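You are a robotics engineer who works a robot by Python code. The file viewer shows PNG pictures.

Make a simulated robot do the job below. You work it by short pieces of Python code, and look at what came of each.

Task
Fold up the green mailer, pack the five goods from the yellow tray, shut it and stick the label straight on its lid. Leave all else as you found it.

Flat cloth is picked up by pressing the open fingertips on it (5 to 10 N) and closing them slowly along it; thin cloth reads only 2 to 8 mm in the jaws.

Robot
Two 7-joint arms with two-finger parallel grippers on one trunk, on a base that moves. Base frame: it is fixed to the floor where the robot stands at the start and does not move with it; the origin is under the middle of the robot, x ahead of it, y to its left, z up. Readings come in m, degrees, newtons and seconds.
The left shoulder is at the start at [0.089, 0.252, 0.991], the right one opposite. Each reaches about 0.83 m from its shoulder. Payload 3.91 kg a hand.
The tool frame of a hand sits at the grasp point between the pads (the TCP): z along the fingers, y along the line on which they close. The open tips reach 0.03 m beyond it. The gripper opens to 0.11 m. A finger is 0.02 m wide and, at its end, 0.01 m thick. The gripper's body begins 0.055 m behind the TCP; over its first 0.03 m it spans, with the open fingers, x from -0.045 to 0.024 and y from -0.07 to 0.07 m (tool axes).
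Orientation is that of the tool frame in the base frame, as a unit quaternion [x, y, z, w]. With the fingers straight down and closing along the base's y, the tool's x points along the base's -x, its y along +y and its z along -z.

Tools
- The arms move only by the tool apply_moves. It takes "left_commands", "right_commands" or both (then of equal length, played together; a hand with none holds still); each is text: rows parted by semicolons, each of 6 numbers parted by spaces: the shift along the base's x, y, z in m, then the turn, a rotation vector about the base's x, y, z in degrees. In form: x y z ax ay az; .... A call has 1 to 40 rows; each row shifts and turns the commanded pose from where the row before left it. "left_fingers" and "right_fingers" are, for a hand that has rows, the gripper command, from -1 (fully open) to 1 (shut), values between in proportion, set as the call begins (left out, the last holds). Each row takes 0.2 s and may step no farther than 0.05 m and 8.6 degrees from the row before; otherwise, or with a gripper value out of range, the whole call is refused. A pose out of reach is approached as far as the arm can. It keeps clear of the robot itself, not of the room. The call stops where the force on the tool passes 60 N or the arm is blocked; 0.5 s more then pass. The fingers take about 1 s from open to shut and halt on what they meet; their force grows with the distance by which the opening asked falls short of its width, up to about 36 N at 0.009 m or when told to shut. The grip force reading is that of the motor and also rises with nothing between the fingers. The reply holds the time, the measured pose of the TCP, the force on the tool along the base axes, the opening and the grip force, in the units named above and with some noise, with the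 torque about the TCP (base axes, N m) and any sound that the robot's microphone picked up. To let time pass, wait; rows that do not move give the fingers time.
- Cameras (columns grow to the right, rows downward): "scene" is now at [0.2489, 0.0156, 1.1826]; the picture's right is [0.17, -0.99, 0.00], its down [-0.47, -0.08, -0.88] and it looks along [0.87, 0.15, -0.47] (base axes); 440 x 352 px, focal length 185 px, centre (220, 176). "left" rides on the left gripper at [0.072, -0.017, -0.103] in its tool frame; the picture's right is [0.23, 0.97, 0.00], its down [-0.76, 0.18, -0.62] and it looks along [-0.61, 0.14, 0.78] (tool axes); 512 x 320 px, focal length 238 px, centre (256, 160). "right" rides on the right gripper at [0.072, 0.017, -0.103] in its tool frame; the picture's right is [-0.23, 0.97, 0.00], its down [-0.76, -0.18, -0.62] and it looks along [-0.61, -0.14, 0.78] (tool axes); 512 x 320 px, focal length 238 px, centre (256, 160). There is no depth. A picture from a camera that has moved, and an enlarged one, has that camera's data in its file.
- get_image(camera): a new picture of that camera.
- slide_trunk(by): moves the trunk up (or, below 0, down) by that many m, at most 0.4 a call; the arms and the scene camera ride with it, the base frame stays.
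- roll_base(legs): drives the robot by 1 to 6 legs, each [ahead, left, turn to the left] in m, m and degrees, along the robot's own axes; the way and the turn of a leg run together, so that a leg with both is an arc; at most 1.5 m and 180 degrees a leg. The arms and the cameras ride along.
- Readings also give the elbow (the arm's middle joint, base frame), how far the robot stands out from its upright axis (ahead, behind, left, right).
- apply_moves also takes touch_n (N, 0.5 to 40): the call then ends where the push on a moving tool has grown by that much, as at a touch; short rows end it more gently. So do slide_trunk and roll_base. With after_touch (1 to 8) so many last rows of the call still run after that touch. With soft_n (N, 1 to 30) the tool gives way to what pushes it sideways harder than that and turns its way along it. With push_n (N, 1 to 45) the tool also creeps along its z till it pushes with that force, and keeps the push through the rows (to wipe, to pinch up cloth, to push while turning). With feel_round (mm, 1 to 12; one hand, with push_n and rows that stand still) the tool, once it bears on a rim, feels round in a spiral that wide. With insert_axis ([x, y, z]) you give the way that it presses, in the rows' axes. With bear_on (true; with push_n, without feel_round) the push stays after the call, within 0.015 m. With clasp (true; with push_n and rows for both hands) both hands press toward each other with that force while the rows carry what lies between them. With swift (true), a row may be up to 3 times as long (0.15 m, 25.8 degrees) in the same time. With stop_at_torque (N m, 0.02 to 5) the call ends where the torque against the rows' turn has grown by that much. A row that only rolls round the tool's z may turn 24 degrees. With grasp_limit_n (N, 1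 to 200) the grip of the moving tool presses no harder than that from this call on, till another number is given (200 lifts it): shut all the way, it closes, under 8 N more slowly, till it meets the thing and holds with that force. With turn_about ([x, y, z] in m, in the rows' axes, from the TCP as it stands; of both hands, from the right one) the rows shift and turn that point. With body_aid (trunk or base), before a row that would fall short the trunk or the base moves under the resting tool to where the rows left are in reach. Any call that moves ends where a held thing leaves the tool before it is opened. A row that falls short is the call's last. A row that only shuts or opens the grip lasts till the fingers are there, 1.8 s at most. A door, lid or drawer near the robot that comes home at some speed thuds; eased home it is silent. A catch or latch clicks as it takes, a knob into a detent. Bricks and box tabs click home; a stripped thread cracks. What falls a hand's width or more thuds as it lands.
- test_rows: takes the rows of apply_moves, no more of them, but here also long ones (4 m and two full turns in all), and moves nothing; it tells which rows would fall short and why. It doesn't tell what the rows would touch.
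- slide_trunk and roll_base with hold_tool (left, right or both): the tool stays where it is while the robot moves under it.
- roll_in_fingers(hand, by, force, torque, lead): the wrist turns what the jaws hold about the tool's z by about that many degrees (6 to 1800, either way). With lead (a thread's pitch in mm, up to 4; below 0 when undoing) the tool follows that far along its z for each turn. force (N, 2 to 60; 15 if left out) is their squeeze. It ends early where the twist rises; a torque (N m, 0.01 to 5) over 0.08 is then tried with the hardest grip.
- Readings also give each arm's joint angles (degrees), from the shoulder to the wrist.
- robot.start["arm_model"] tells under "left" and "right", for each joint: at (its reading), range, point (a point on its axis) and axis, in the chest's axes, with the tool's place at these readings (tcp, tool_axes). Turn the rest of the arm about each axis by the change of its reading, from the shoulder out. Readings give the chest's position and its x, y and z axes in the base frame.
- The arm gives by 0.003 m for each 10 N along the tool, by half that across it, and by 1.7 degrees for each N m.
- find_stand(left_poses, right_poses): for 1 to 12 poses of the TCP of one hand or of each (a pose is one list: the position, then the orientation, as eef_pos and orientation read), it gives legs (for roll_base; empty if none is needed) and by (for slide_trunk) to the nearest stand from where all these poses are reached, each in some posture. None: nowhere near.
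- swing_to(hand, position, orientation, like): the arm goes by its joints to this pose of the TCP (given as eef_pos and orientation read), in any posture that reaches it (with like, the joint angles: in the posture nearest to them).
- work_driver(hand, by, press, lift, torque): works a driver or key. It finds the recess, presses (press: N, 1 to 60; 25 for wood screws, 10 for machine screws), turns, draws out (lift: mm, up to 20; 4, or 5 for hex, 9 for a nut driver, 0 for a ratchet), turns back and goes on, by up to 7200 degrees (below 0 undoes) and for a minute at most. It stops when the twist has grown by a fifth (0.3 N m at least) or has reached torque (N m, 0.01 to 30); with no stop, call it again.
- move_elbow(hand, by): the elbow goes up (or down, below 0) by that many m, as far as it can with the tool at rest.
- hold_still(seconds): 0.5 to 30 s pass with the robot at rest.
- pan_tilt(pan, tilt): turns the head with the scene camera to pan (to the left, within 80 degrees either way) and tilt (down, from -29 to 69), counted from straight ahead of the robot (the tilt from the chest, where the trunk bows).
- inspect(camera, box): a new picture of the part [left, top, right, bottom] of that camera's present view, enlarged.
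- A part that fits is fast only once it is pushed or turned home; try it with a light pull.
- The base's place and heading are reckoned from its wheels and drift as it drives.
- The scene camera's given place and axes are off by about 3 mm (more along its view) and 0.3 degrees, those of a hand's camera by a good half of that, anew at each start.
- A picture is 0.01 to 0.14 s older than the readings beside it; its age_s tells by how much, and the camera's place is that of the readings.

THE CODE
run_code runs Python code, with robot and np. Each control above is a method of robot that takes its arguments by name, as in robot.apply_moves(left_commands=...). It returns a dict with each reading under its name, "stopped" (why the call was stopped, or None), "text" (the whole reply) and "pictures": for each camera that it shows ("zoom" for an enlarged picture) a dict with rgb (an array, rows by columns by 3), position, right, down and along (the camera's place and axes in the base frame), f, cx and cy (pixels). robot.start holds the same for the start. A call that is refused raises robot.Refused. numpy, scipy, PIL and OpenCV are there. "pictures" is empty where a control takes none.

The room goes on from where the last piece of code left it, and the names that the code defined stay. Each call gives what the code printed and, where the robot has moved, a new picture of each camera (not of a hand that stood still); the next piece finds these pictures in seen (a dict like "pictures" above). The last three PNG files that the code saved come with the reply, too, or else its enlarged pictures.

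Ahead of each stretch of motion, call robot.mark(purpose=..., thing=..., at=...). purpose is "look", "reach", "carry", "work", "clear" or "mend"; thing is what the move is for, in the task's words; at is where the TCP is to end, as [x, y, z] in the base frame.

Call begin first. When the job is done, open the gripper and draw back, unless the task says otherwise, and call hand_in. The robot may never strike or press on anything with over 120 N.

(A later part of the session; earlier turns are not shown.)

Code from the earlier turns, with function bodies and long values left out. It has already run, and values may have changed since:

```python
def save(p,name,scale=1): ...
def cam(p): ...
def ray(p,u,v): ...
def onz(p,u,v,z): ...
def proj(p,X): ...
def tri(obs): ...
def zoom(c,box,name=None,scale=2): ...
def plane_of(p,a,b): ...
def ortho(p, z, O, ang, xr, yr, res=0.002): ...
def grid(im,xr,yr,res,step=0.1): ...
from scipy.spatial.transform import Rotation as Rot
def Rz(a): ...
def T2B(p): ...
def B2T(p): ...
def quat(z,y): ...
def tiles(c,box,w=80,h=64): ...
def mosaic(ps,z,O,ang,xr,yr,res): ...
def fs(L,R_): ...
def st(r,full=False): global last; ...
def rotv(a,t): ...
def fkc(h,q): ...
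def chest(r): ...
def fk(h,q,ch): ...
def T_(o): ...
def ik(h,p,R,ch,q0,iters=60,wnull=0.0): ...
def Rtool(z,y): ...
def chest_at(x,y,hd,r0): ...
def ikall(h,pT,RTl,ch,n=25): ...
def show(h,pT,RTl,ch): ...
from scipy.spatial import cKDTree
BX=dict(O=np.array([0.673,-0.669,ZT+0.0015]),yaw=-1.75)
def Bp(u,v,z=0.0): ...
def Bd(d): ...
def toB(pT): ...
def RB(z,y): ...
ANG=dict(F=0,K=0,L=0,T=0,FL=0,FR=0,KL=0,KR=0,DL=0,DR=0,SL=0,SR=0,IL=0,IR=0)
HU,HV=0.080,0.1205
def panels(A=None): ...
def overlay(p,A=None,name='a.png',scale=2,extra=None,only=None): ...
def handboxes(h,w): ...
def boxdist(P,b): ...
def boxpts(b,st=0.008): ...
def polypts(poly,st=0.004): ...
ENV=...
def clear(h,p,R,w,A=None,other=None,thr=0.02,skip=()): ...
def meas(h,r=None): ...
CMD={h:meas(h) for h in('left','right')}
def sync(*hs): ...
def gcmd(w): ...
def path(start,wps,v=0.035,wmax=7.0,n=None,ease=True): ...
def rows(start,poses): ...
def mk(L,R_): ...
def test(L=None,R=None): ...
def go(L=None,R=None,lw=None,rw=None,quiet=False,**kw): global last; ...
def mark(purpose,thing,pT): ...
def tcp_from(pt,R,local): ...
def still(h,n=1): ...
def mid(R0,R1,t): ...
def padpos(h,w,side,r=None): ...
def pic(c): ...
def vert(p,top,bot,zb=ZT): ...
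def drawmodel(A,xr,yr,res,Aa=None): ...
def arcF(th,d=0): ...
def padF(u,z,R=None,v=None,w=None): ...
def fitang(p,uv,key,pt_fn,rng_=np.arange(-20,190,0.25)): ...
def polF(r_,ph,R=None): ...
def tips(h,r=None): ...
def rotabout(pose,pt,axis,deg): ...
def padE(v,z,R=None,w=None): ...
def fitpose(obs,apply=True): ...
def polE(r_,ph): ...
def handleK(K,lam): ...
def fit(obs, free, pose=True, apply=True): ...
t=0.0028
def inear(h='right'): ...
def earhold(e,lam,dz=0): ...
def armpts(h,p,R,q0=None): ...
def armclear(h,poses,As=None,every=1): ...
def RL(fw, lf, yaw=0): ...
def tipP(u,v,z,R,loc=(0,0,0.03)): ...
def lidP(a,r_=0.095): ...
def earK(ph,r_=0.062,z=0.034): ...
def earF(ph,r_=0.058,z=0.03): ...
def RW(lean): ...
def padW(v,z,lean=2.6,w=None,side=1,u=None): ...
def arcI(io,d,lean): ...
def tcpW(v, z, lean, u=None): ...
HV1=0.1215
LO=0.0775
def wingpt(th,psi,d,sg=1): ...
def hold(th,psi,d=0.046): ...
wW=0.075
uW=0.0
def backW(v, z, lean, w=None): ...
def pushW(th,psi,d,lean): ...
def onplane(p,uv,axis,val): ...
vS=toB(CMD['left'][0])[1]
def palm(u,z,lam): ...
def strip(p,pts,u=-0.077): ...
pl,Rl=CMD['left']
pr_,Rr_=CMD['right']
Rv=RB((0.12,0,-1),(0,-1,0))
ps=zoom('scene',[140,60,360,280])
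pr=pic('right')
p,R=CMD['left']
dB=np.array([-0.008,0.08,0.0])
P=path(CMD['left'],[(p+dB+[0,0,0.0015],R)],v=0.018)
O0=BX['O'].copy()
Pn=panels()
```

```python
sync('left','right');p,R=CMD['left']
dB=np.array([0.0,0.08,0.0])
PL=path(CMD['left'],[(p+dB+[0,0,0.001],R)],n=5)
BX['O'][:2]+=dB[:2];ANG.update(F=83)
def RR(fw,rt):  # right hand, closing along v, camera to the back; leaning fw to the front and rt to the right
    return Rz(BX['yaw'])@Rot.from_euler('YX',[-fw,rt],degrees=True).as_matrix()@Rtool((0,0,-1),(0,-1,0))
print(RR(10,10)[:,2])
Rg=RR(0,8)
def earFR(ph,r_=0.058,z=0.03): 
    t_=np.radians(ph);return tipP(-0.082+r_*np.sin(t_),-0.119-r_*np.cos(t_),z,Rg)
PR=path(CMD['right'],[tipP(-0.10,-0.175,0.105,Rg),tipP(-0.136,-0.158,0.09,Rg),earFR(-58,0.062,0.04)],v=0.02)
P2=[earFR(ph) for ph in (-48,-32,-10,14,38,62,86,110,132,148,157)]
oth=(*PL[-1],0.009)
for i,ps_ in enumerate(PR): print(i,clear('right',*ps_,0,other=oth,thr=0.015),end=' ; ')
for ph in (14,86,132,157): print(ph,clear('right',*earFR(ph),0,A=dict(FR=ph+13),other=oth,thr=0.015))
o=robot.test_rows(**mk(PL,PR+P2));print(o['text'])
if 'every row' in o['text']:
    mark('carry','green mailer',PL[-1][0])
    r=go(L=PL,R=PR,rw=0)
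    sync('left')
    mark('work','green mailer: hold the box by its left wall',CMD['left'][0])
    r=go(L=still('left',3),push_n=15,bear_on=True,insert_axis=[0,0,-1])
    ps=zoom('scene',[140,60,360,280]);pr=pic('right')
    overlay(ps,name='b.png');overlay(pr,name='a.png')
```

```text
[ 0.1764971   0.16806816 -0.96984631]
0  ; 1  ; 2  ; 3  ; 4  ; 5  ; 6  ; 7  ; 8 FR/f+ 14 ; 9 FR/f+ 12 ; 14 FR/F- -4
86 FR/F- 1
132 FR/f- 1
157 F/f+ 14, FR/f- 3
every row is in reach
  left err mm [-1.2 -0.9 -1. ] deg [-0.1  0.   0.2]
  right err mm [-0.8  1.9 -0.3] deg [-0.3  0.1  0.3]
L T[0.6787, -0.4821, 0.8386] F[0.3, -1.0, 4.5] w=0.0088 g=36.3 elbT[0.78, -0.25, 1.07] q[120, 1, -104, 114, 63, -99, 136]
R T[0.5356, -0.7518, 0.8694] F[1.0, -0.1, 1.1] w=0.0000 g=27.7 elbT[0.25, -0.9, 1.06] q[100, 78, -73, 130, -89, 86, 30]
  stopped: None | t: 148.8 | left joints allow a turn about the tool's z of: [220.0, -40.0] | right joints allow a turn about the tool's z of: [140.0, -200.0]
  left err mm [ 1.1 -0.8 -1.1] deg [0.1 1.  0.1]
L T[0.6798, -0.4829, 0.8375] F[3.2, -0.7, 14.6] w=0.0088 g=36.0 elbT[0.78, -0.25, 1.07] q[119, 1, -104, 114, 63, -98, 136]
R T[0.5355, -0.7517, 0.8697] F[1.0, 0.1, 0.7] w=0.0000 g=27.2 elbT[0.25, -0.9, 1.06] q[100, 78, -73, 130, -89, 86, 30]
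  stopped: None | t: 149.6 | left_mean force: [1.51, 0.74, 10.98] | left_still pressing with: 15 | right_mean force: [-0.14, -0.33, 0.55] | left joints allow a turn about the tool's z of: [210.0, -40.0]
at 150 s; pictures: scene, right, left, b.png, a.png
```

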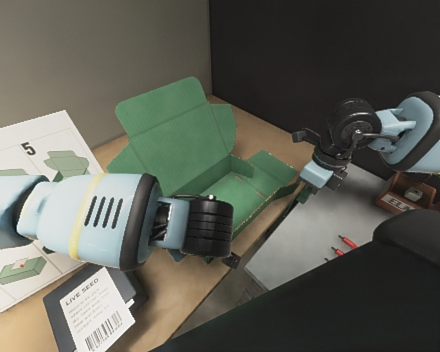

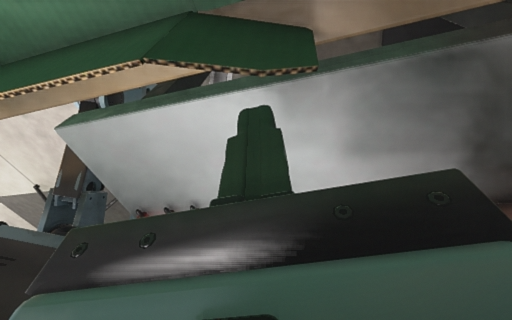

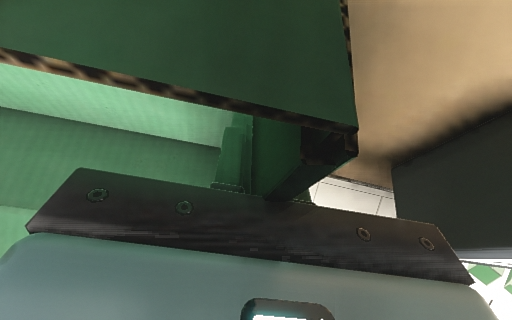

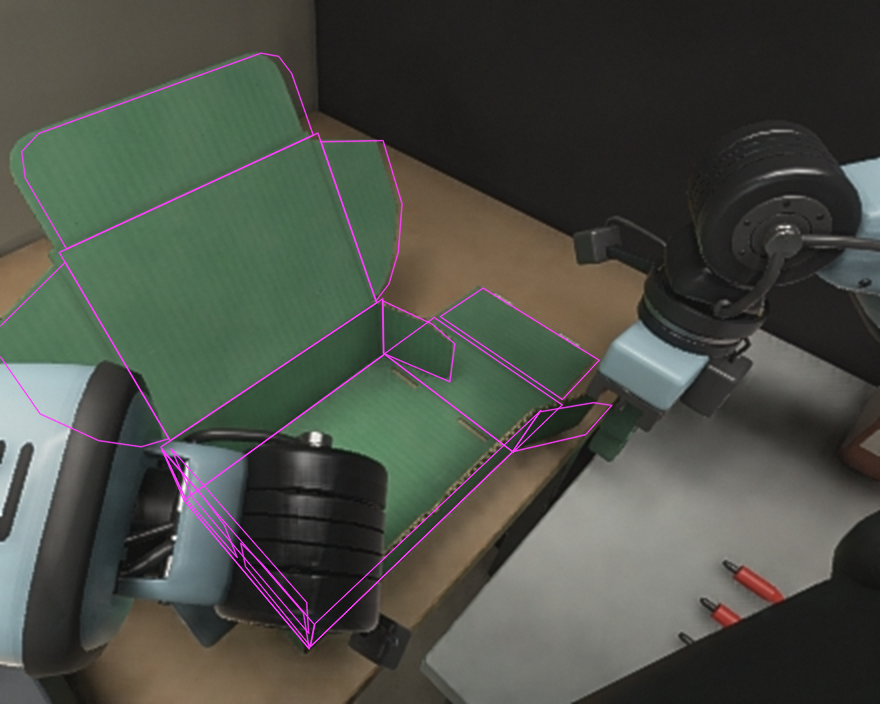

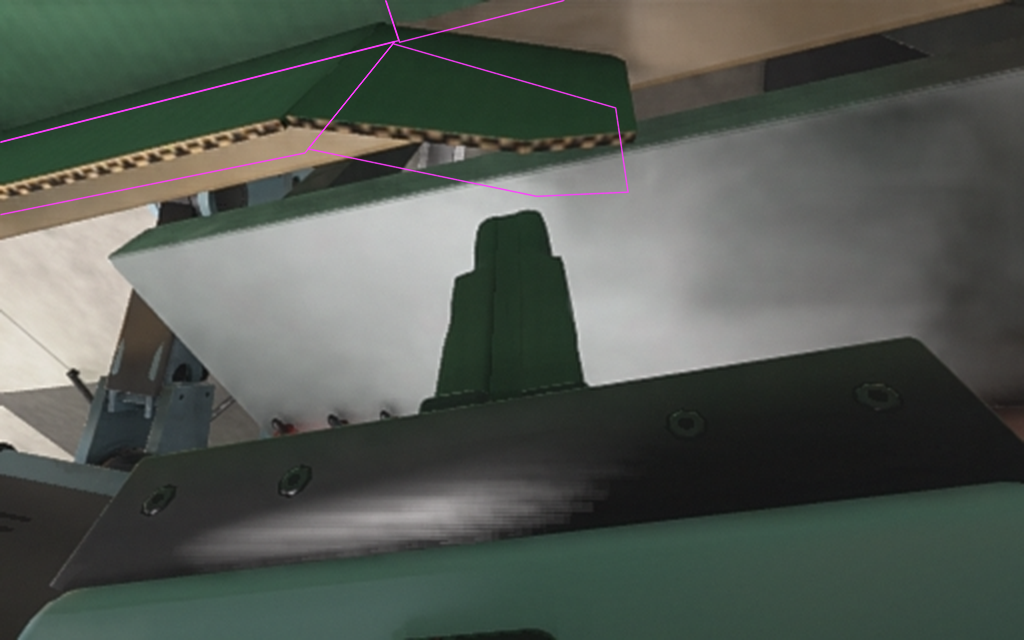

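```python
print(HV1,LO,HU,HV,uW,wW,vS)
for q in P2: print(np.round(toB(q[0]),4))
s=pic('scene');overlay(s,None,'a.png',2)
r_=pic('right');overlay(r_,None,'b.png',2)
l_=pic('left');overlay(l_,None,'c.png',2)
```

```text
0.1215 0.0775 0.08 0.1205 0.0 0.075 0.12074303878523707
[-0.1251 -0.162   0.0597]
[-0.1127 -0.1724  0.0597]
[-0.0921 -0.1803  0.0597]
[-0.068  -0.1795  0.0597]
[-0.0463 -0.1689  0.0597]
[-0.0308 -0.1504  0.0597]
[-0.0241 -0.1272  0.0597]
[-0.0275 -0.1033  0.0597]
[-0.0389 -0.0844  0.0597]
[-0.0513 -0.074   0.0597]
[-0.0593 -0.0698  0.0597]
at 150 s; pictures: a.png, b.png, c.png
```

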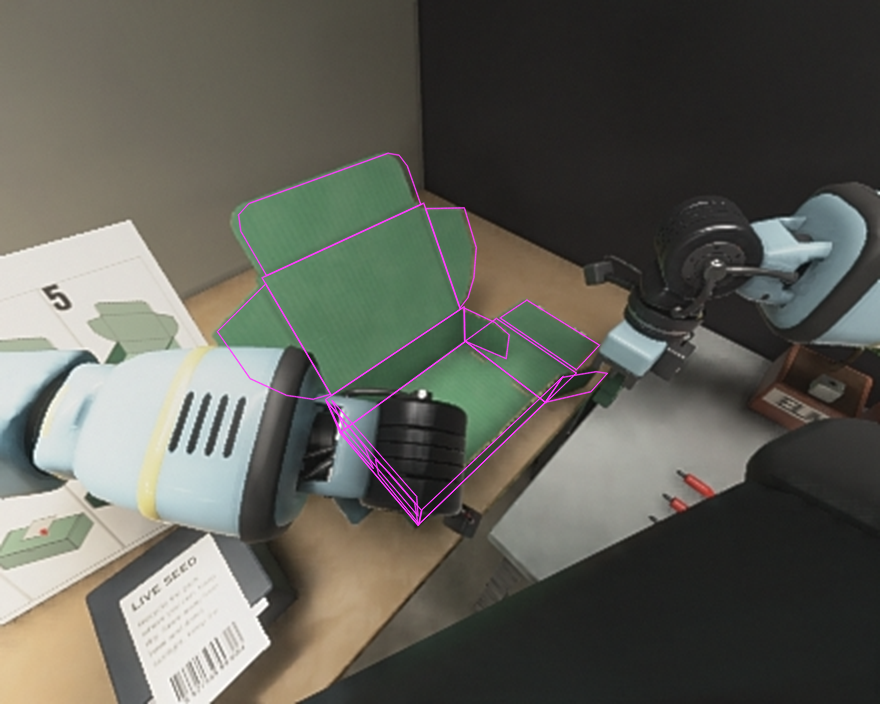

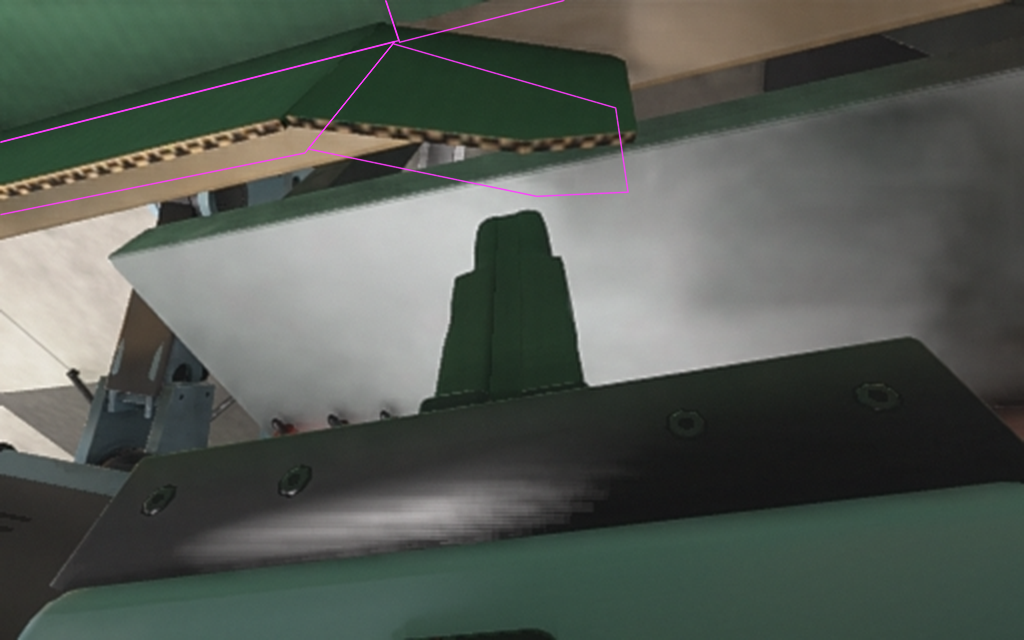

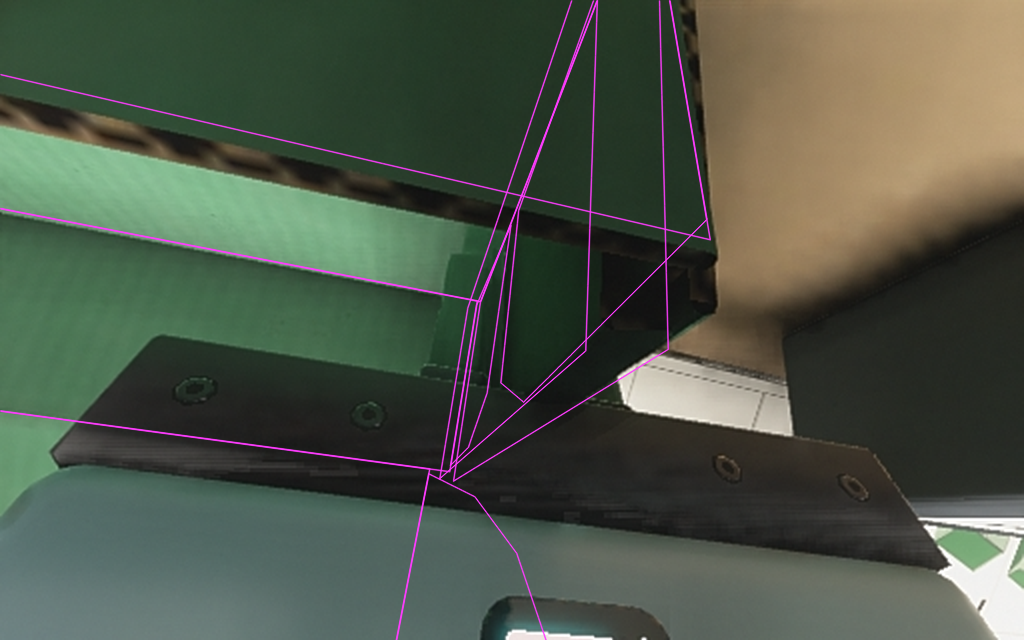

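```python
fit([(r_,(385/2,22/2),('F',0)),(r_,(283/2,120/2),('F',1)),(r_,(636/2,133/2),('FR',2)),(r_,(625/2,58/2),('FR',1))],['F','FR'],pose=True,apply=False)
P2b=P2[:-1]+[earFR(154.5)]
mark('work','front right ear of the mailer',P2b[-1][0])
r=go(R=P2b+[P2b[-1]]*2)
r_=r['pictures'].get('right') or pic('right');overlay(r_,{'FR':170},'b.png',2)
```

```text
pose [ 0.695  -0.6126 -8.7139] {'F': 84.1, 'FR': -12.4} res mm [ 0.5 -0.2 -0.1  0.2  0.1 -0.2 -0.5  0.1]
  right err mm [-2.4  2.6  1.7] deg [-0.3 -0.   0.3]
L T[0.6798, -0.4829, 0.8371] F[3.1, 0.3, 14.9] w=0.0088 g=36.0 elbT[0.79, -0.25, 1.07] q[119, 2, -104, 114, 64, -98, 136]
R T[0.6142, -0.6683, 0.8614] F[0.7, 0.6, 0.4] w=0.0000 g=27.8 elbT[0.37, -0.88, 1.03] q[103, 56, -77, 125, -93, 89, 46]
  stopped: None | t: 152.3 | left_mean force: [2.29, 1.16, 15.07] | left_still pressing with: 15 | right_mean force: [0.47, 0.07, -0.39] | right joints allow a turn about the tool's z of: [120.0, -210.0]
at 152 s; pictures: scene, right, b.png
```

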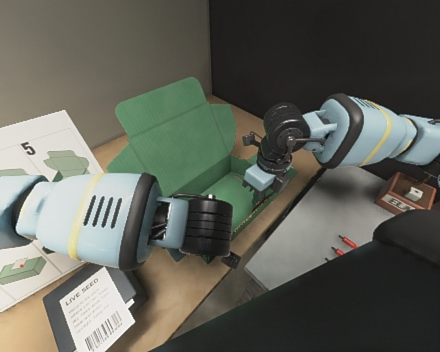

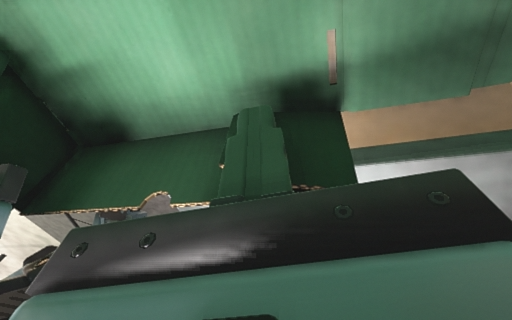

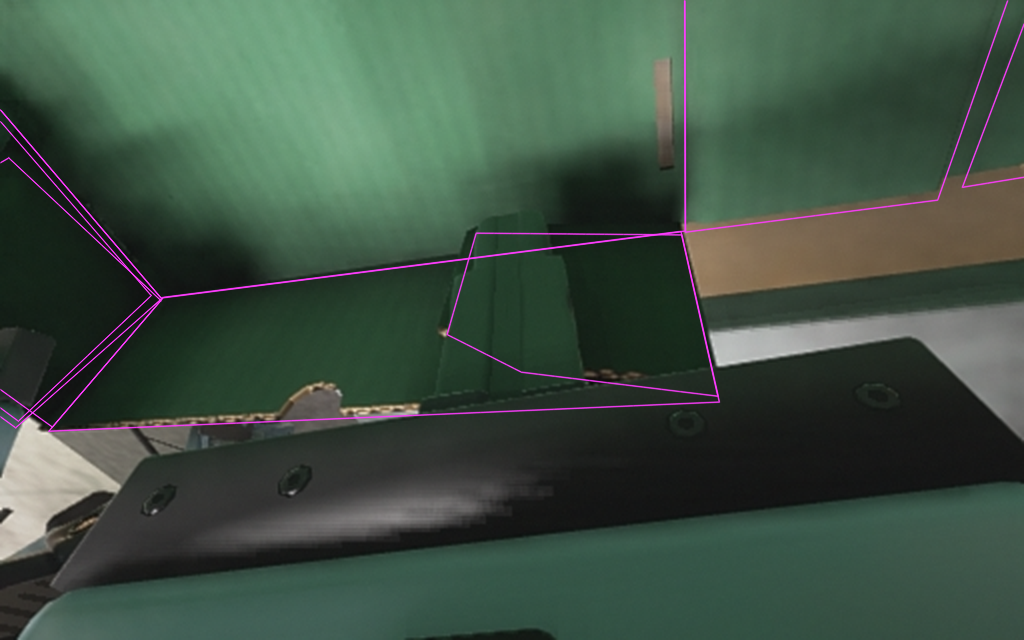

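```python
r_=pic('right')
fit([(r_,(670/2,58/2),(-0.0258,-0.1135,t)),(r_,(674/2,169/2),(-0.0585,-0.1135,t)),(r_,(684/2,226/2),(-0.0805,-0.1205,t)),(r_,(160/2,296/2),(-0.078,0.116,t))],[],apply=False)
def mir(pose,fw=0):
    p,R=pose;b=toB(p);Q=Rz(BX['yaw']);M=np.diag([1,-1,1]);Rb=Q.T@R
    y=M@Rb[:,1];z=M@Rb[:,2];Rn=Q@np.c_[np.cross(y,z),y,z];pn=Bp(b[0],-b[1],b[2])
    if fw: return rotabout((pn,Rn),pn+Rn[:,2]*0.03,Bd((0,-1,0)),fw)
    return pn,Rn
print(toB(Bp(0.01,0.02,0.03)))
sync('right');oth=(*meas('left'),0.009)
ANG.update(FR=85,F=85)
uW=0.004;wW=0.10
PA=[earFR(ph,0.056) for ph in (148,132,110,88,66)]
PB=path(PA[-1],[mir(tcpW(0.19,0.034,6,u=-0.014)),mir(padW(0.2825,0.024)),mir(padW(0.2825,0.011))],v=0.022,ease=False)
for i,ps_ in enumerate(PB): print(i,np.round(toB(ps_[0]),3),clear('right',*ps_,min(0.1,max(0,(i-1)*0.025)),other=oth,thr=0.015))
test(R=PA+PB);armclear('right',PA+PB,every=3)
```

```text
pose [ 0.6786 -0.6032 -1.5132] {} res mm [-1.6  0.9 -2.   0.1  2.3 -0.3  1.5 -2.1]
[0.01 0.02 0.03]
0 [-0.024 -0.167  0.063] 
1 [-0.016 -0.187  0.064] 
2 [-0.007 -0.21   0.063] 
3 [ 0.003 -0.231  0.059] 
4 [ 0.004 -0.234  0.043] SR/f- 13, IR/f+ 10, table/f+ 11.1
TEST 0 10 every row is in reach
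   arm 0 e0 elb [ 0.37 -0.89  1.03] [103  57 -77 123 -93  88  44] {}
   arm 3 e0 elb [ 0.37 -0.89  1.04] [104  58 -76 113 -92  89  33] {}
   arm 6 e0 elb [ 0.36 -0.89  1.04] [105  60 -76 105 -92  90  23] {}
   arm 9 e0 elb [ 0.37 -0.89  1.04] [105  58 -77  95 -96  89  15] {}
at 152 s; pictures: scene
```

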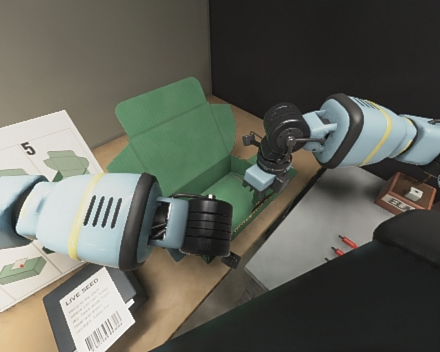

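```python
BX['O'][:2]=(0.6786,-0.6032);BX['yaw']=-1.51
PA=[earFR(ph,0.056) for ph in (148,132,110,88,66)]
PB=path(PA[-1],[mir(tcpW(0.19,0.034,6,u=-0.014)),mir(padW(0.2825,0.024)),mir(padW(0.2825,0.011))],v=0.02,ease=False)
mark('reach','green mailer: right side wall edge',PB[-1][0])
r=go(R=PA+PB[:1],quiet=True)
r=go(R=PB[1:],rw=wW)
pr=pic('right');ps=zoom('scene',[190,120,330,232])
overlay(pr,name='a.png');overlay(ps,name='b.png');overlay(pic('left'),name='c.png')
```

```text
right err mm [ 0.7 -1.6 -0.6] deg [ 0.2  0.  -0. ]
L T[0.6796, -0.4827, 0.8371] F[2.2, -0.2, 13.9] w=0.0088 g=36.1 elbT[0.79, -0.25, 1.07] q[119, 2, -104, 114, 64, -98, 136]
R T[0.6771, -0.8387, 0.8426] F[-0.1, -0.6, -0.3] w=0.0996 g=0.1 elbT[0.37, -0.89, 1.04] q[105, 57, -77, 94, -96, 89, 14]
  stopped: None | t: 155.4 | left_still pressing with: 15 | right joints allow a turn about the tool's z of: [160.0, -180.0]
at 155 s; pictures: scene, right, a.png, b.png, c.png
```

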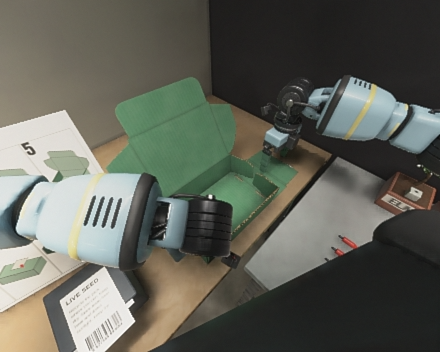

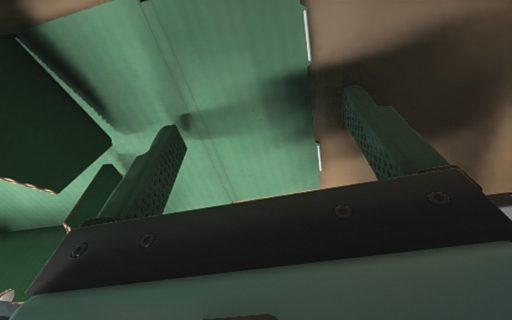

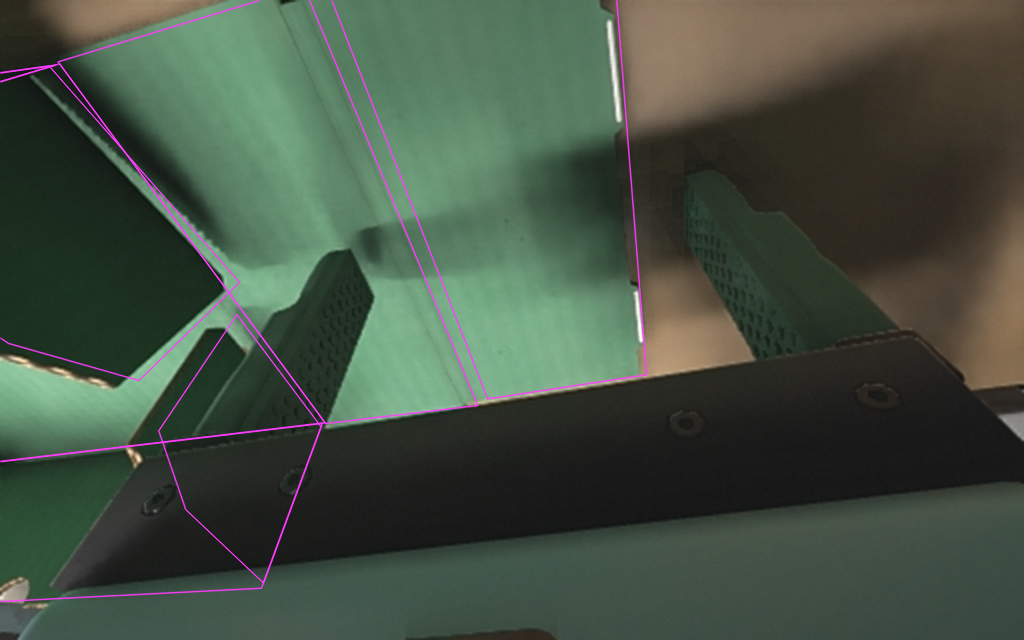

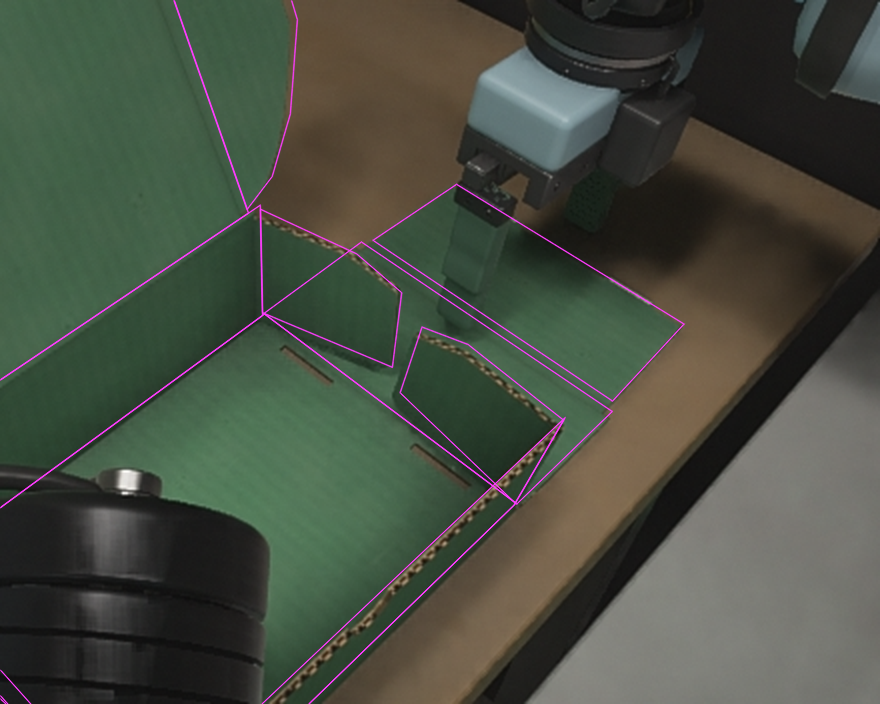

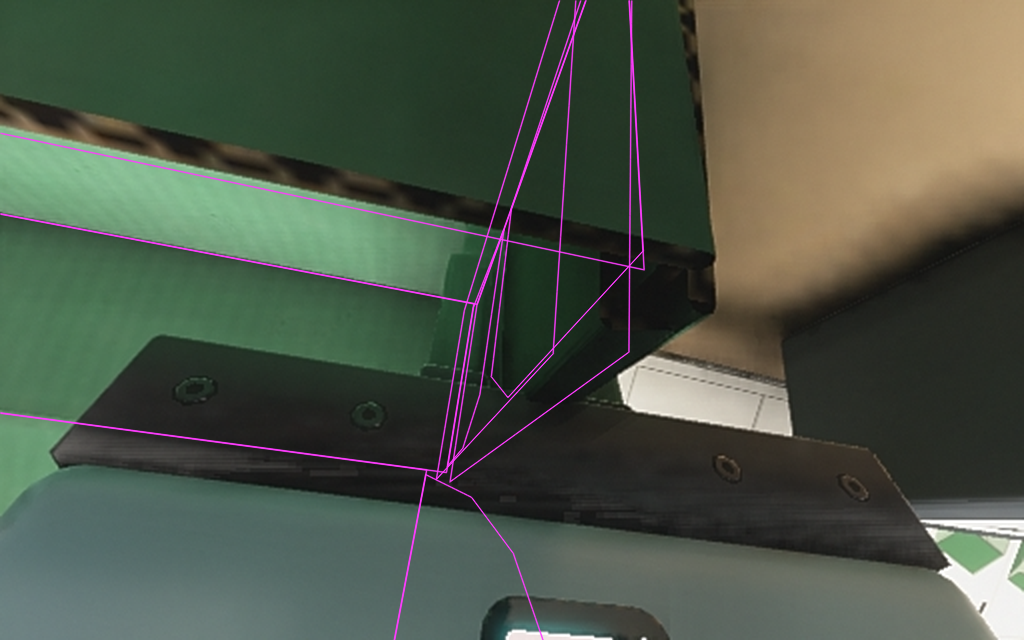

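```python
fit([(pr,(641/2,374/2),(-0.074,-0.274,t)),(pr,(281/2,2/2),(0.0805,-0.1985,t)),(pr,(470/2,404/2),(-0.0805,-0.1985,t)),
 (ps,(281/2,348/2),(0.0585,-0.1135,t)),(ps,(332/2,383/2),(0.0258,-0.1135,t)),(ps,(412/2,446/2),(-0.0258,-0.1135,t)),(ps,(470/2,486/2),(-0.0585,-0.1135,t)),
 (pr,(115/2,386/2),('KR',2)),(pr,(130/2,448/2),('FR',2))],['KR','FR'])
print([onplane(pr,(a/2,b/2),2,t) for a,b in ((609,20),(620,122),(617,140),(630,280),(636,290),(641,342))])
print(np.round(padpos('right',wW,1),4))
```

```text
pose [ 0.6745 -0.5988 -0.3219] {'KR': 81.2, 'FR': 91.0} res mm [ 0.5  0.5  0.9 -2.1  1.9  1.9 -0.2  1.  -1.2  1.5  0.1  0.4 -0.7  1.
  0.5  1.4 -0.4 -3. ]
[array([ 0.0553, -0.2762,  0.0028]), array([ 0.0299, -0.2762,  0.0028]), array([ 0.0251, -0.2748,  0.0028]), array([-0.0249, -0.2737,  0.0028]), array([-0.0297, -0.2754,  0.0028]), array([-0.0553, -0.275 ,  0.0028])]
[ 0.0029 -0.2884  0.0102]
at 155 s; pictures: none, as the robot has not moved
```

```python
sync('right');uW=0.003
mark('reach','green mailer: right side wall edge',mir(padW(0.274,0))[0])
r=go(R=[mir(padW(v_,z_)) for v_,z_ in ((0.283,0.006),(0.280,0.002),(0.279,0.0),(0.279,-0.002),(0.279,-0.004))],touch_n=2.5,quiet=True)
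print('pad',np.round(padpos('right',wW,1),4),r['stopped'],np.round(B2T(r['right_contact_force']),1))
p,R=CMD['right'];v0=-padpos('right',wW,1)[1];d=v0-0.2725
r=go(R=[(p+Bd((0,d*k,-0.0001)),R) for k in (0.4,0.75,1,1,1)])
print('pad',np.round(padpos('right',wW,1),4))
z1=zoom('right',[260,50,380,125],'b.png')
```

```text
pad [ 0.0033 -0.2786  0.0009] stopped in row 4 (right hand): the force on the tool changed by as much as was asked; the commanded pose now lies on the row's line, as far along as the tool got [-0.3 -0.6  0.1]
  right err mm [ 0.8  0.5 -0.7] deg [0. 0. 0.]
L T[0.6796, -0.4826, 0.8371] F[2.1, -0.3, 14.0] w=0.0088 g=35.9 elbT[0.79, -0.25, 1.07] q[119, 2, -104, 114, 64, -98, 136]
R T[0.6775, -0.8223, 0.8325] F[-0.6, 0.5, -0.3] w=0.0996 g=0.2 elbT[0.37, -0.88, 1.03] q[104, 56, -77, 96, -97, 88, 16]
  stopped: None | t: 157.9 | left_mean force: [1.26, 1.3, 14.63] | left_still pressing with: 15 | right_mean force: [-0.05, -0.2, 0.23] | right joints allow a turn about the tool's z of: [150.0, -180.0]
pad [ 4.10e-03 -2.72e-01  1.00e-04]
at 158 s; pictures: scene, right, b.png
```

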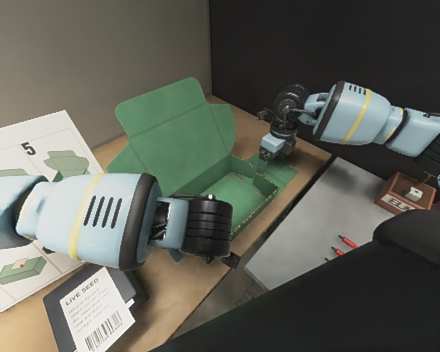

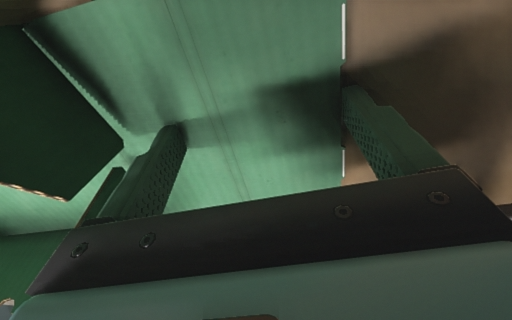

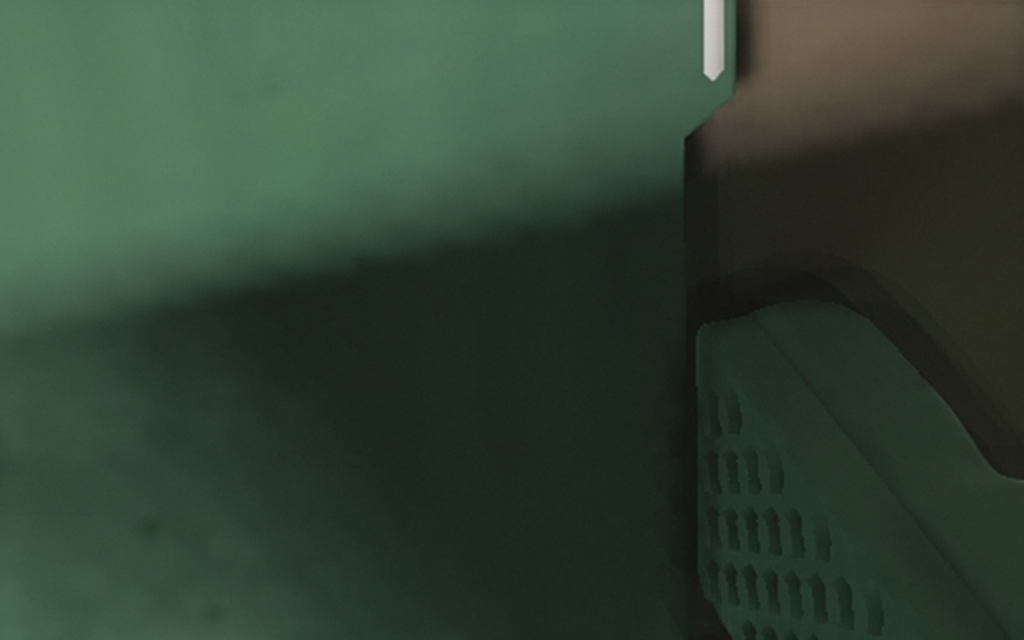

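```python
p,R=CMD['right']
r=go(R=[(p+Bd((0,0.0015,0.0002)),R)]+[(p+Bd((0,0.0026,0.0002)),R)]*3)
print('pad',np.round(padpos('right',wW,1),4))
z1=zoom('right',[260,50,380,125],'b.png')
```

```text
right err mm [ 0.4 -1.8 -0.5] deg [-0.6 -0.1 -0.2]
L T[0.6796, -0.4826, 0.837] F[1.8, 0.7, 15.2] w=0.0088 g=36.3 elbT[0.79, -0.25, 1.07] q[119, 2, -104, 114, 64, -98, 136]
R T[0.6771, -0.822, 0.8329] F[0.3, -4.8, 0.2] w=0.1003 g=2.1 elbT[0.37, -0.88, 1.03] q[104, 56, -78, 96, -97, 88, 16]
  stopped: None | t: 158.9 | left_mean force: [0.7, 1.69, 14.5] | left_still pressing with: 15 | right_mean force: [2.52, -1.33, 0.69] | right joints allow a turn about the tool's z of: [150.0, -180.0]
pad [ 0.0036 -0.272   0.001 ]
at 159 s; pictures: scene, b.png
```

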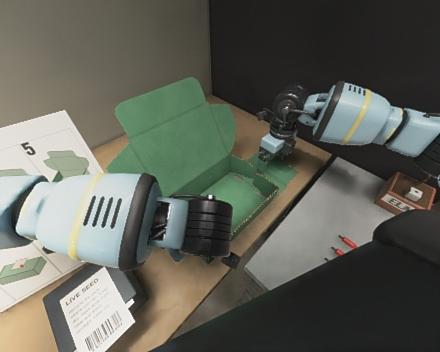

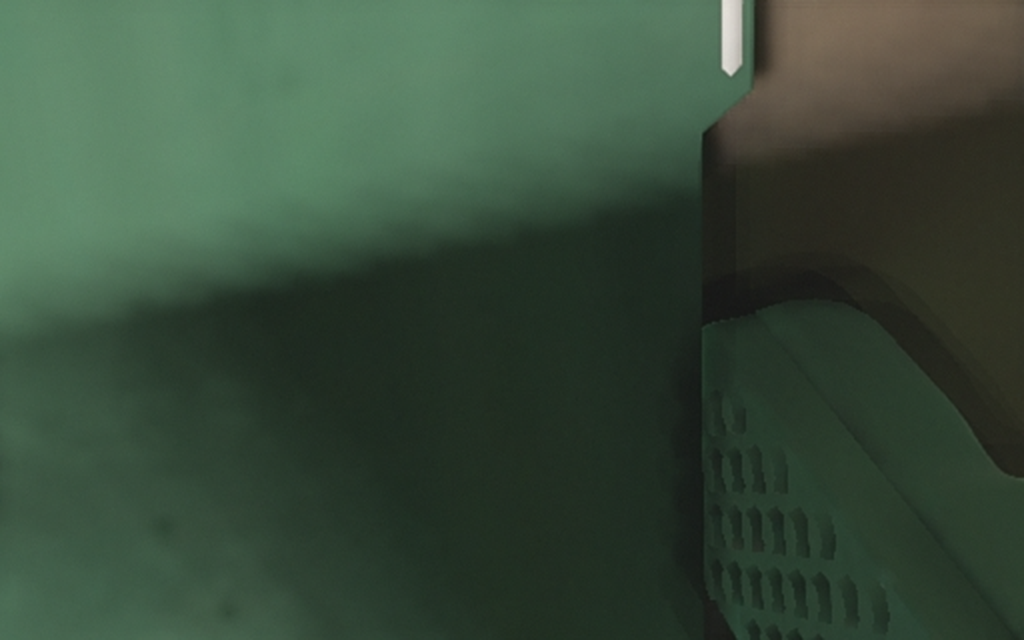

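```python
p0,R0=CMD['right'];pad0=p0+R0@np.array([0,wW/2,0.03])+Bd((0,0.0005,-0.0004))
def arcIR(io,d,lean):
    a=np.radians(io);x=0.0056*np.cos(a/2)+(0.070-d)*np.cos(a)-0.0756;z_=0.0056*np.sin(a/2)+(0.070-d)*np.sin(a)
    Q=Rot.from_rotvec(np.radians(lean)*Bd((1,0,0))).as_matrix();R=Q@R0
    return (pad0+Bd((0,-x,z_))-R@np.array([0,wW/2,0.03]),R)
P=[arcIR(*a) for a in ((0,0,0),(3,0.0003,0),(11,0.0008,0),(22,0.0013,0.5),(34,0.0018,1.5),(46,0.0022,3),(58,0.0024,4.5),(70,0.002,6),(82,0.0015,7),(92,0.001,7))]
print(Rz(BX['yaw']).T@P[-1][1][:,2])
for q in P[3:]: print(clear('right',*q,wW,other=oth,thr=0.012,skip=('IR','SR')))
test(R=P)
```

```text
[ 0.00173179  0.16966187 -0.98550081]


KR/f- 6
KR/f- 10



TEST 0 10 every row is in reach
at 159 s; pictures: scene
```

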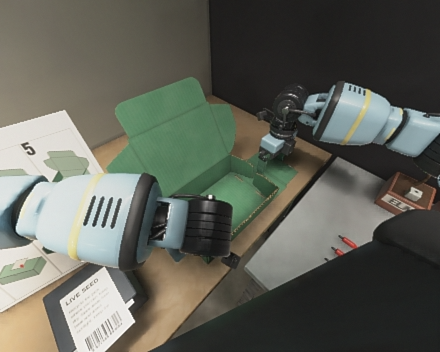

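```python
mark('work','green mailer: fold the right inner wall up',P[-1][0])
r=go(R=P+[P[-1]]*2);print('pad',np.round(padpos('right',wW,1),4))
overlay(pic('right'),dict(IR=90),name='a.png');overlay(zoom('scene',[190,100,330,212]),dict(IR=90),name='b.png')
```

```text
right err mm [-0.1  0.4 -0.5] deg [-0.6 -0.2  0. ]
L T[0.6784, -0.4812, 0.8376] F[1.4, 1.2, 14.4] w=0.0088 g=35.8 elbT[0.79, -0.25, 1.07] q[119, 2, -104, 114, 64, -98, 136]
R T[0.6771, -0.7495, 0.9112] F[0.9, -0.1, -0.3] w=0.0998 g=0.0 elbT[0.39, -0.88, 1.05] q[108, 54, -72, 104, -87, 95, 27]
  stopped: None | t: 161.4 | left_mean force: [-0.01, 1.84, 14.66] | left_still pressing with: 15 | right_mean force: [0.15, 0.47, -0.26] | right joints allow a turn about the tool's z of: [140.0, -190.0]
pad [ 0.0035 -0.1953  0.0736]
at 161 s; pictures: scene, right, a.png, b.png
```

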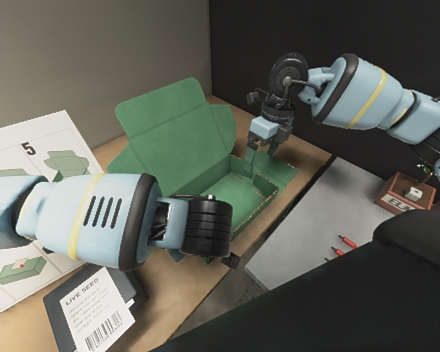

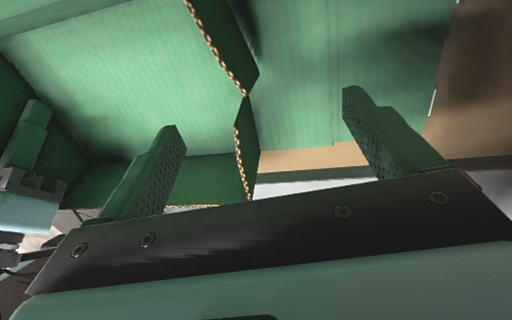

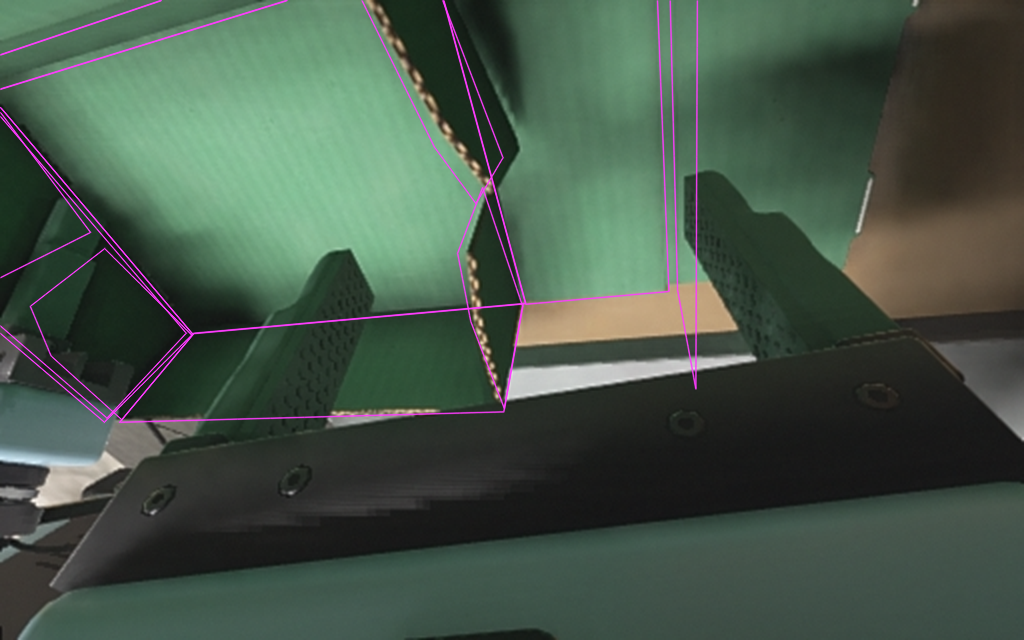

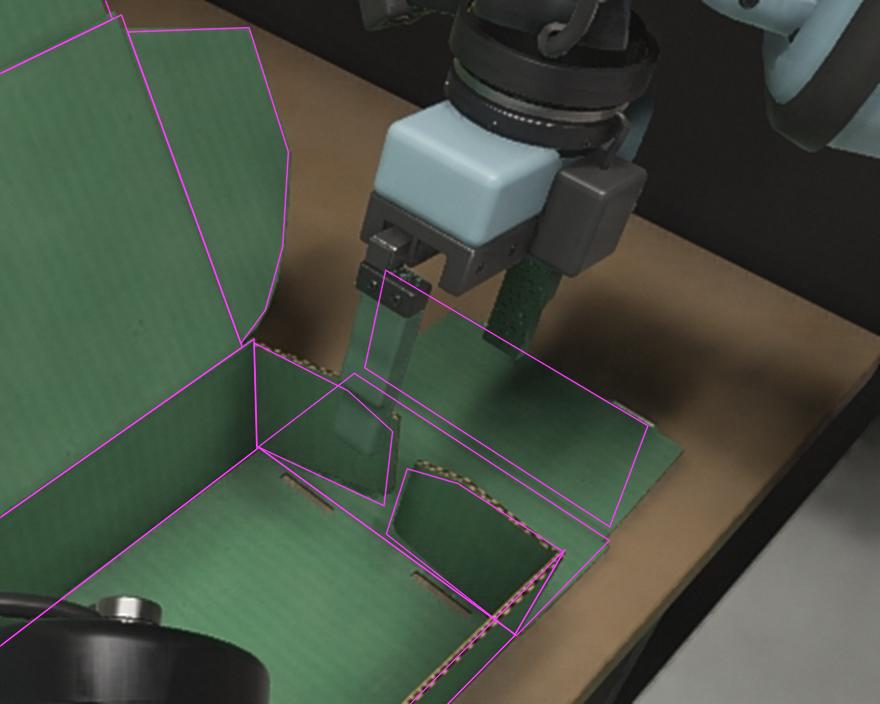

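```python
pr=pic('right');ps=zoom('scene',[190,100,330,212])
fit([(pr,(846/2,268/2),('IR',1)),(ps,(683/2,450/2),('IR',1)),(ps,(457/2,313/2),('IR',2)),(pr,(666/2,290/2),('SR',1)),
 (ps,(281/2,477/2),(0.0585,-0.1135,t)),(ps,(332/2,510/2),(0.0258,-0.1135,t)),(ps,(412/2,574/2),(-0.0258,-0.1135,t)),(ps,(470/2,614/2),(-0.0585,-0.1135,t)),(pr,(524/2,304/2),(-0.0805,-0.1205,t))],['IR','SR'])
print(np.round([toB(x) for x in panels()['IR']],4))
X,e=tri([(pr,846/2,268/2),(ps,683/2,450/2)]);print(toB(B2T(X)),e)
zoom('scene',[260,135,310,175],'a.png');zoom('right',[360,0,512,150],'b.png')
```

```text
pose [ 0.6756 -0.5999 -0.8969] {'IR': 4.5, 'SR': -1.4} res mm [-3.5  1.2 -0.   0.1 -2.3 -1.1  1.7  0.4  1.  -1.5 -0.2  0.2  0.7 -1.1
 -0.4 -0.3  1.2  1. ]
[[-0.077  -0.2031 -0.0003]
 [-0.074  -0.273   0.0035]
 [ 0.074  -0.273   0.0035]
 [ 0.077  -0.2031 -0.0003]]
[-0.07369965 -0.27601308  0.00151615] [[-0.7, -0.5], [0.7, -0.4]]
at 161 s; pictures: a.png, b.png
```

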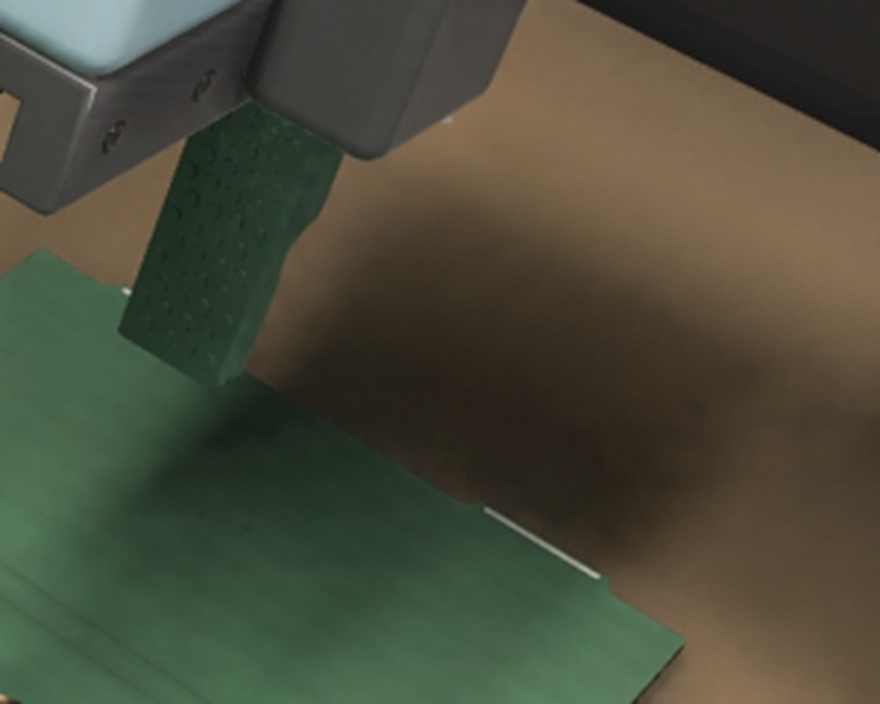

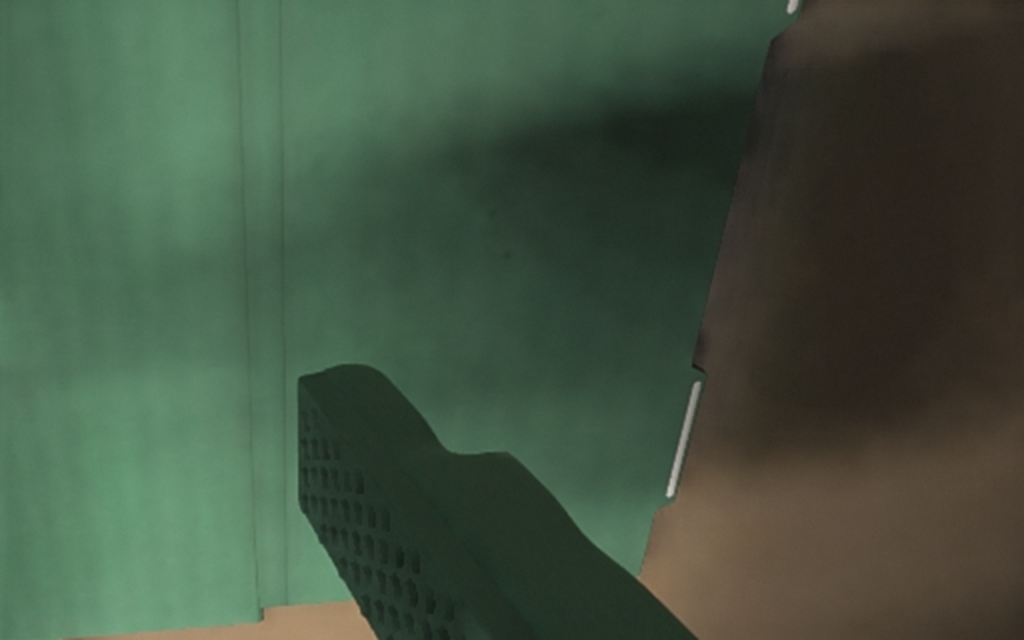

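```python
ANG.update(IR=0,SR=0,KR=78,FR=88)
sync('left','right');wW=0.11;uW=0.003
piv=Bp(0,0.1245,0);ax=Bd((-1,0,0))
PL=[rotabout(CMD['left'],piv,ax,a) for a in (0,0,0.5,1.5,3,4.3,5.2,5.5)]
Q=Rot.from_rotvec(np.radians(5.5)*ax).as_matrix();Pn={k:piv+(v-piv)@Q.T for k,v in panels().items()}
print('lid to card',min(cKDTree(ENV['card']).query(polypts(Pn[k]))[0].min() for k in('DL','T','L')))
print(clear('left',*PL[-1],0.009,skip=('SL','IL','FL','KL')))
PR=path(CMD['right'],[mir(padW(0.262,0.064,14)),mir(padW(0.286,0.04,16)),mir(padW(0.284,0.014,16)),mir(padW(0.279,0.005,16))],n=8)
for q in PR: print(np.round(toB(q[0]),3),clear('right',*q,wW,other=oth,thr=0.015))
test(L=PL,R=PR);armclear('right',PR,every=2);armclear('left',PL,every=7)
arc=((0.069,4),(0.064,14),(0.061,24),(0.060,34),(0.059,46),(0.059,55))
PA=[mir(padW(0.2+r_*np.cos(np.radians(ph)),0.0014+r_*np.sin(np.radians(ph)),16)) for r_,ph in arc]
for q in PA: print(np.round(toB(q[0]),3),clear('right',*q,wW,other=oth,thr=0.015,skip=('IR',)))
```

```text
lid to card 0.04540122194603186
base/f- 6, F/cam 17, table/f+ 5.6
[ 0.004 -0.167  0.111] 
[ 0.003 -0.184  0.11 ] 
[ 0.003 -0.201  0.109] 
[ 0.003 -0.218  0.106] 
[ 0.003 -0.236  0.095] 
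[ 0.003 -0.241  0.08 ] 
[ 0.003 -0.24   0.063] 
[ 0.003 -0.234  0.049] IR/f+ 7, table/f+ 2.2
TEST 8 8 every row is in reach
   arm 0 e0 elb [ 0.38 -0.89  1.05] [108  55 -71 102 -86  95  24] {}
   arm 2 e0 elb [ 0.37 -0.89  1.05] [107  57 -71  96 -84  95  16] {}
   arm 4 e0 elb [ 0.37 -0.89  1.05] [106  58 -70  89 -83  95   9] {}
   arm 6 e0 elb [ 0.37 -0.89  1.03] [103  58 -71  87 -84  91   6] {}
   arm 7 e0 elb [ 0.37 -0.89  1.03] [101  58 -72  88 -84  90   6] {}
   arm 0 e0 elb [ 0.78 -0.25  1.07] [ 119    1 -104  114   63  -98  136] {}
   arm 7 e0 elb [ 0.79 -0.24  1.07] [ 119    4 -104  118   59  -96  139] {}
[ 0.003 -0.224  0.05 ] table/f+ 3.5
[ 0.003 -0.217  0.061] KR/f- 12, table/f+ 14.1
[ 0.003 -0.211  0.07 ] KR/f- 6
[ 0.003 -0.205  0.079] FR/f- 15, KR/f- 6
[ 0.003 -0.196  0.088] KR/f- 11
[ 0.003 -0.189  0.094]
at 161 s; pictures: scene
```

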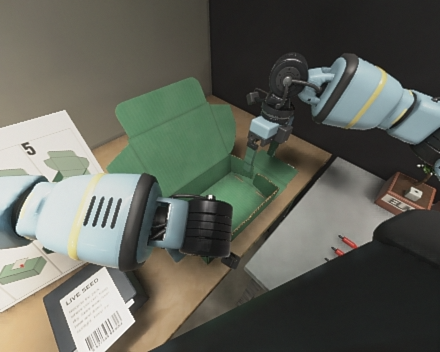

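```python
mark('mend','green mailer: right side wall edge',PR[-1][0])
L0=CMD['left']
r=go(L=PL,R=PR,rw=wW)
print('pad',np.round(padpos('right',wW,1),4))
pr=pic('right');ps=zoom('scene',[230,130,320,202],'a.png');save(pr,'b.png',2);zoom('left',[200,70,380,210],'c.png')
```

```text
left err mm [ 0.2  0.1 -2. ] deg [ 0.6 -0.   0. ]
  right err mm [ 1.2 -1.5 -0.7] deg [0.1 0.2 0.2]
L T[0.6786, -0.4775, 0.836] F[2.2, 1.6, 13.9] w=0.0088 g=36.1 elbT[0.79, -0.24, 1.07] q[118, 4, -104, 117, 59, -96, 139]
R T[0.6761, -0.8358, 0.8483] F[-0.3, -0.9, -0.5] w=0.1097 g=0.0 elbT[0.37, -0.89, 1.03] q[101, 57, -72, 87, -84, 90, 6]
  stopped: None | t: 163.5 | left joints allow a turn about the tool's z of: [190.0, -40.0] | right joints allow a turn about the tool's z of: [160.0, -170.0]
pad [ 0.0042 -0.2804  0.0042]
at 163 s; pictures: scene, right, left, a.png, b.png, c.png
```

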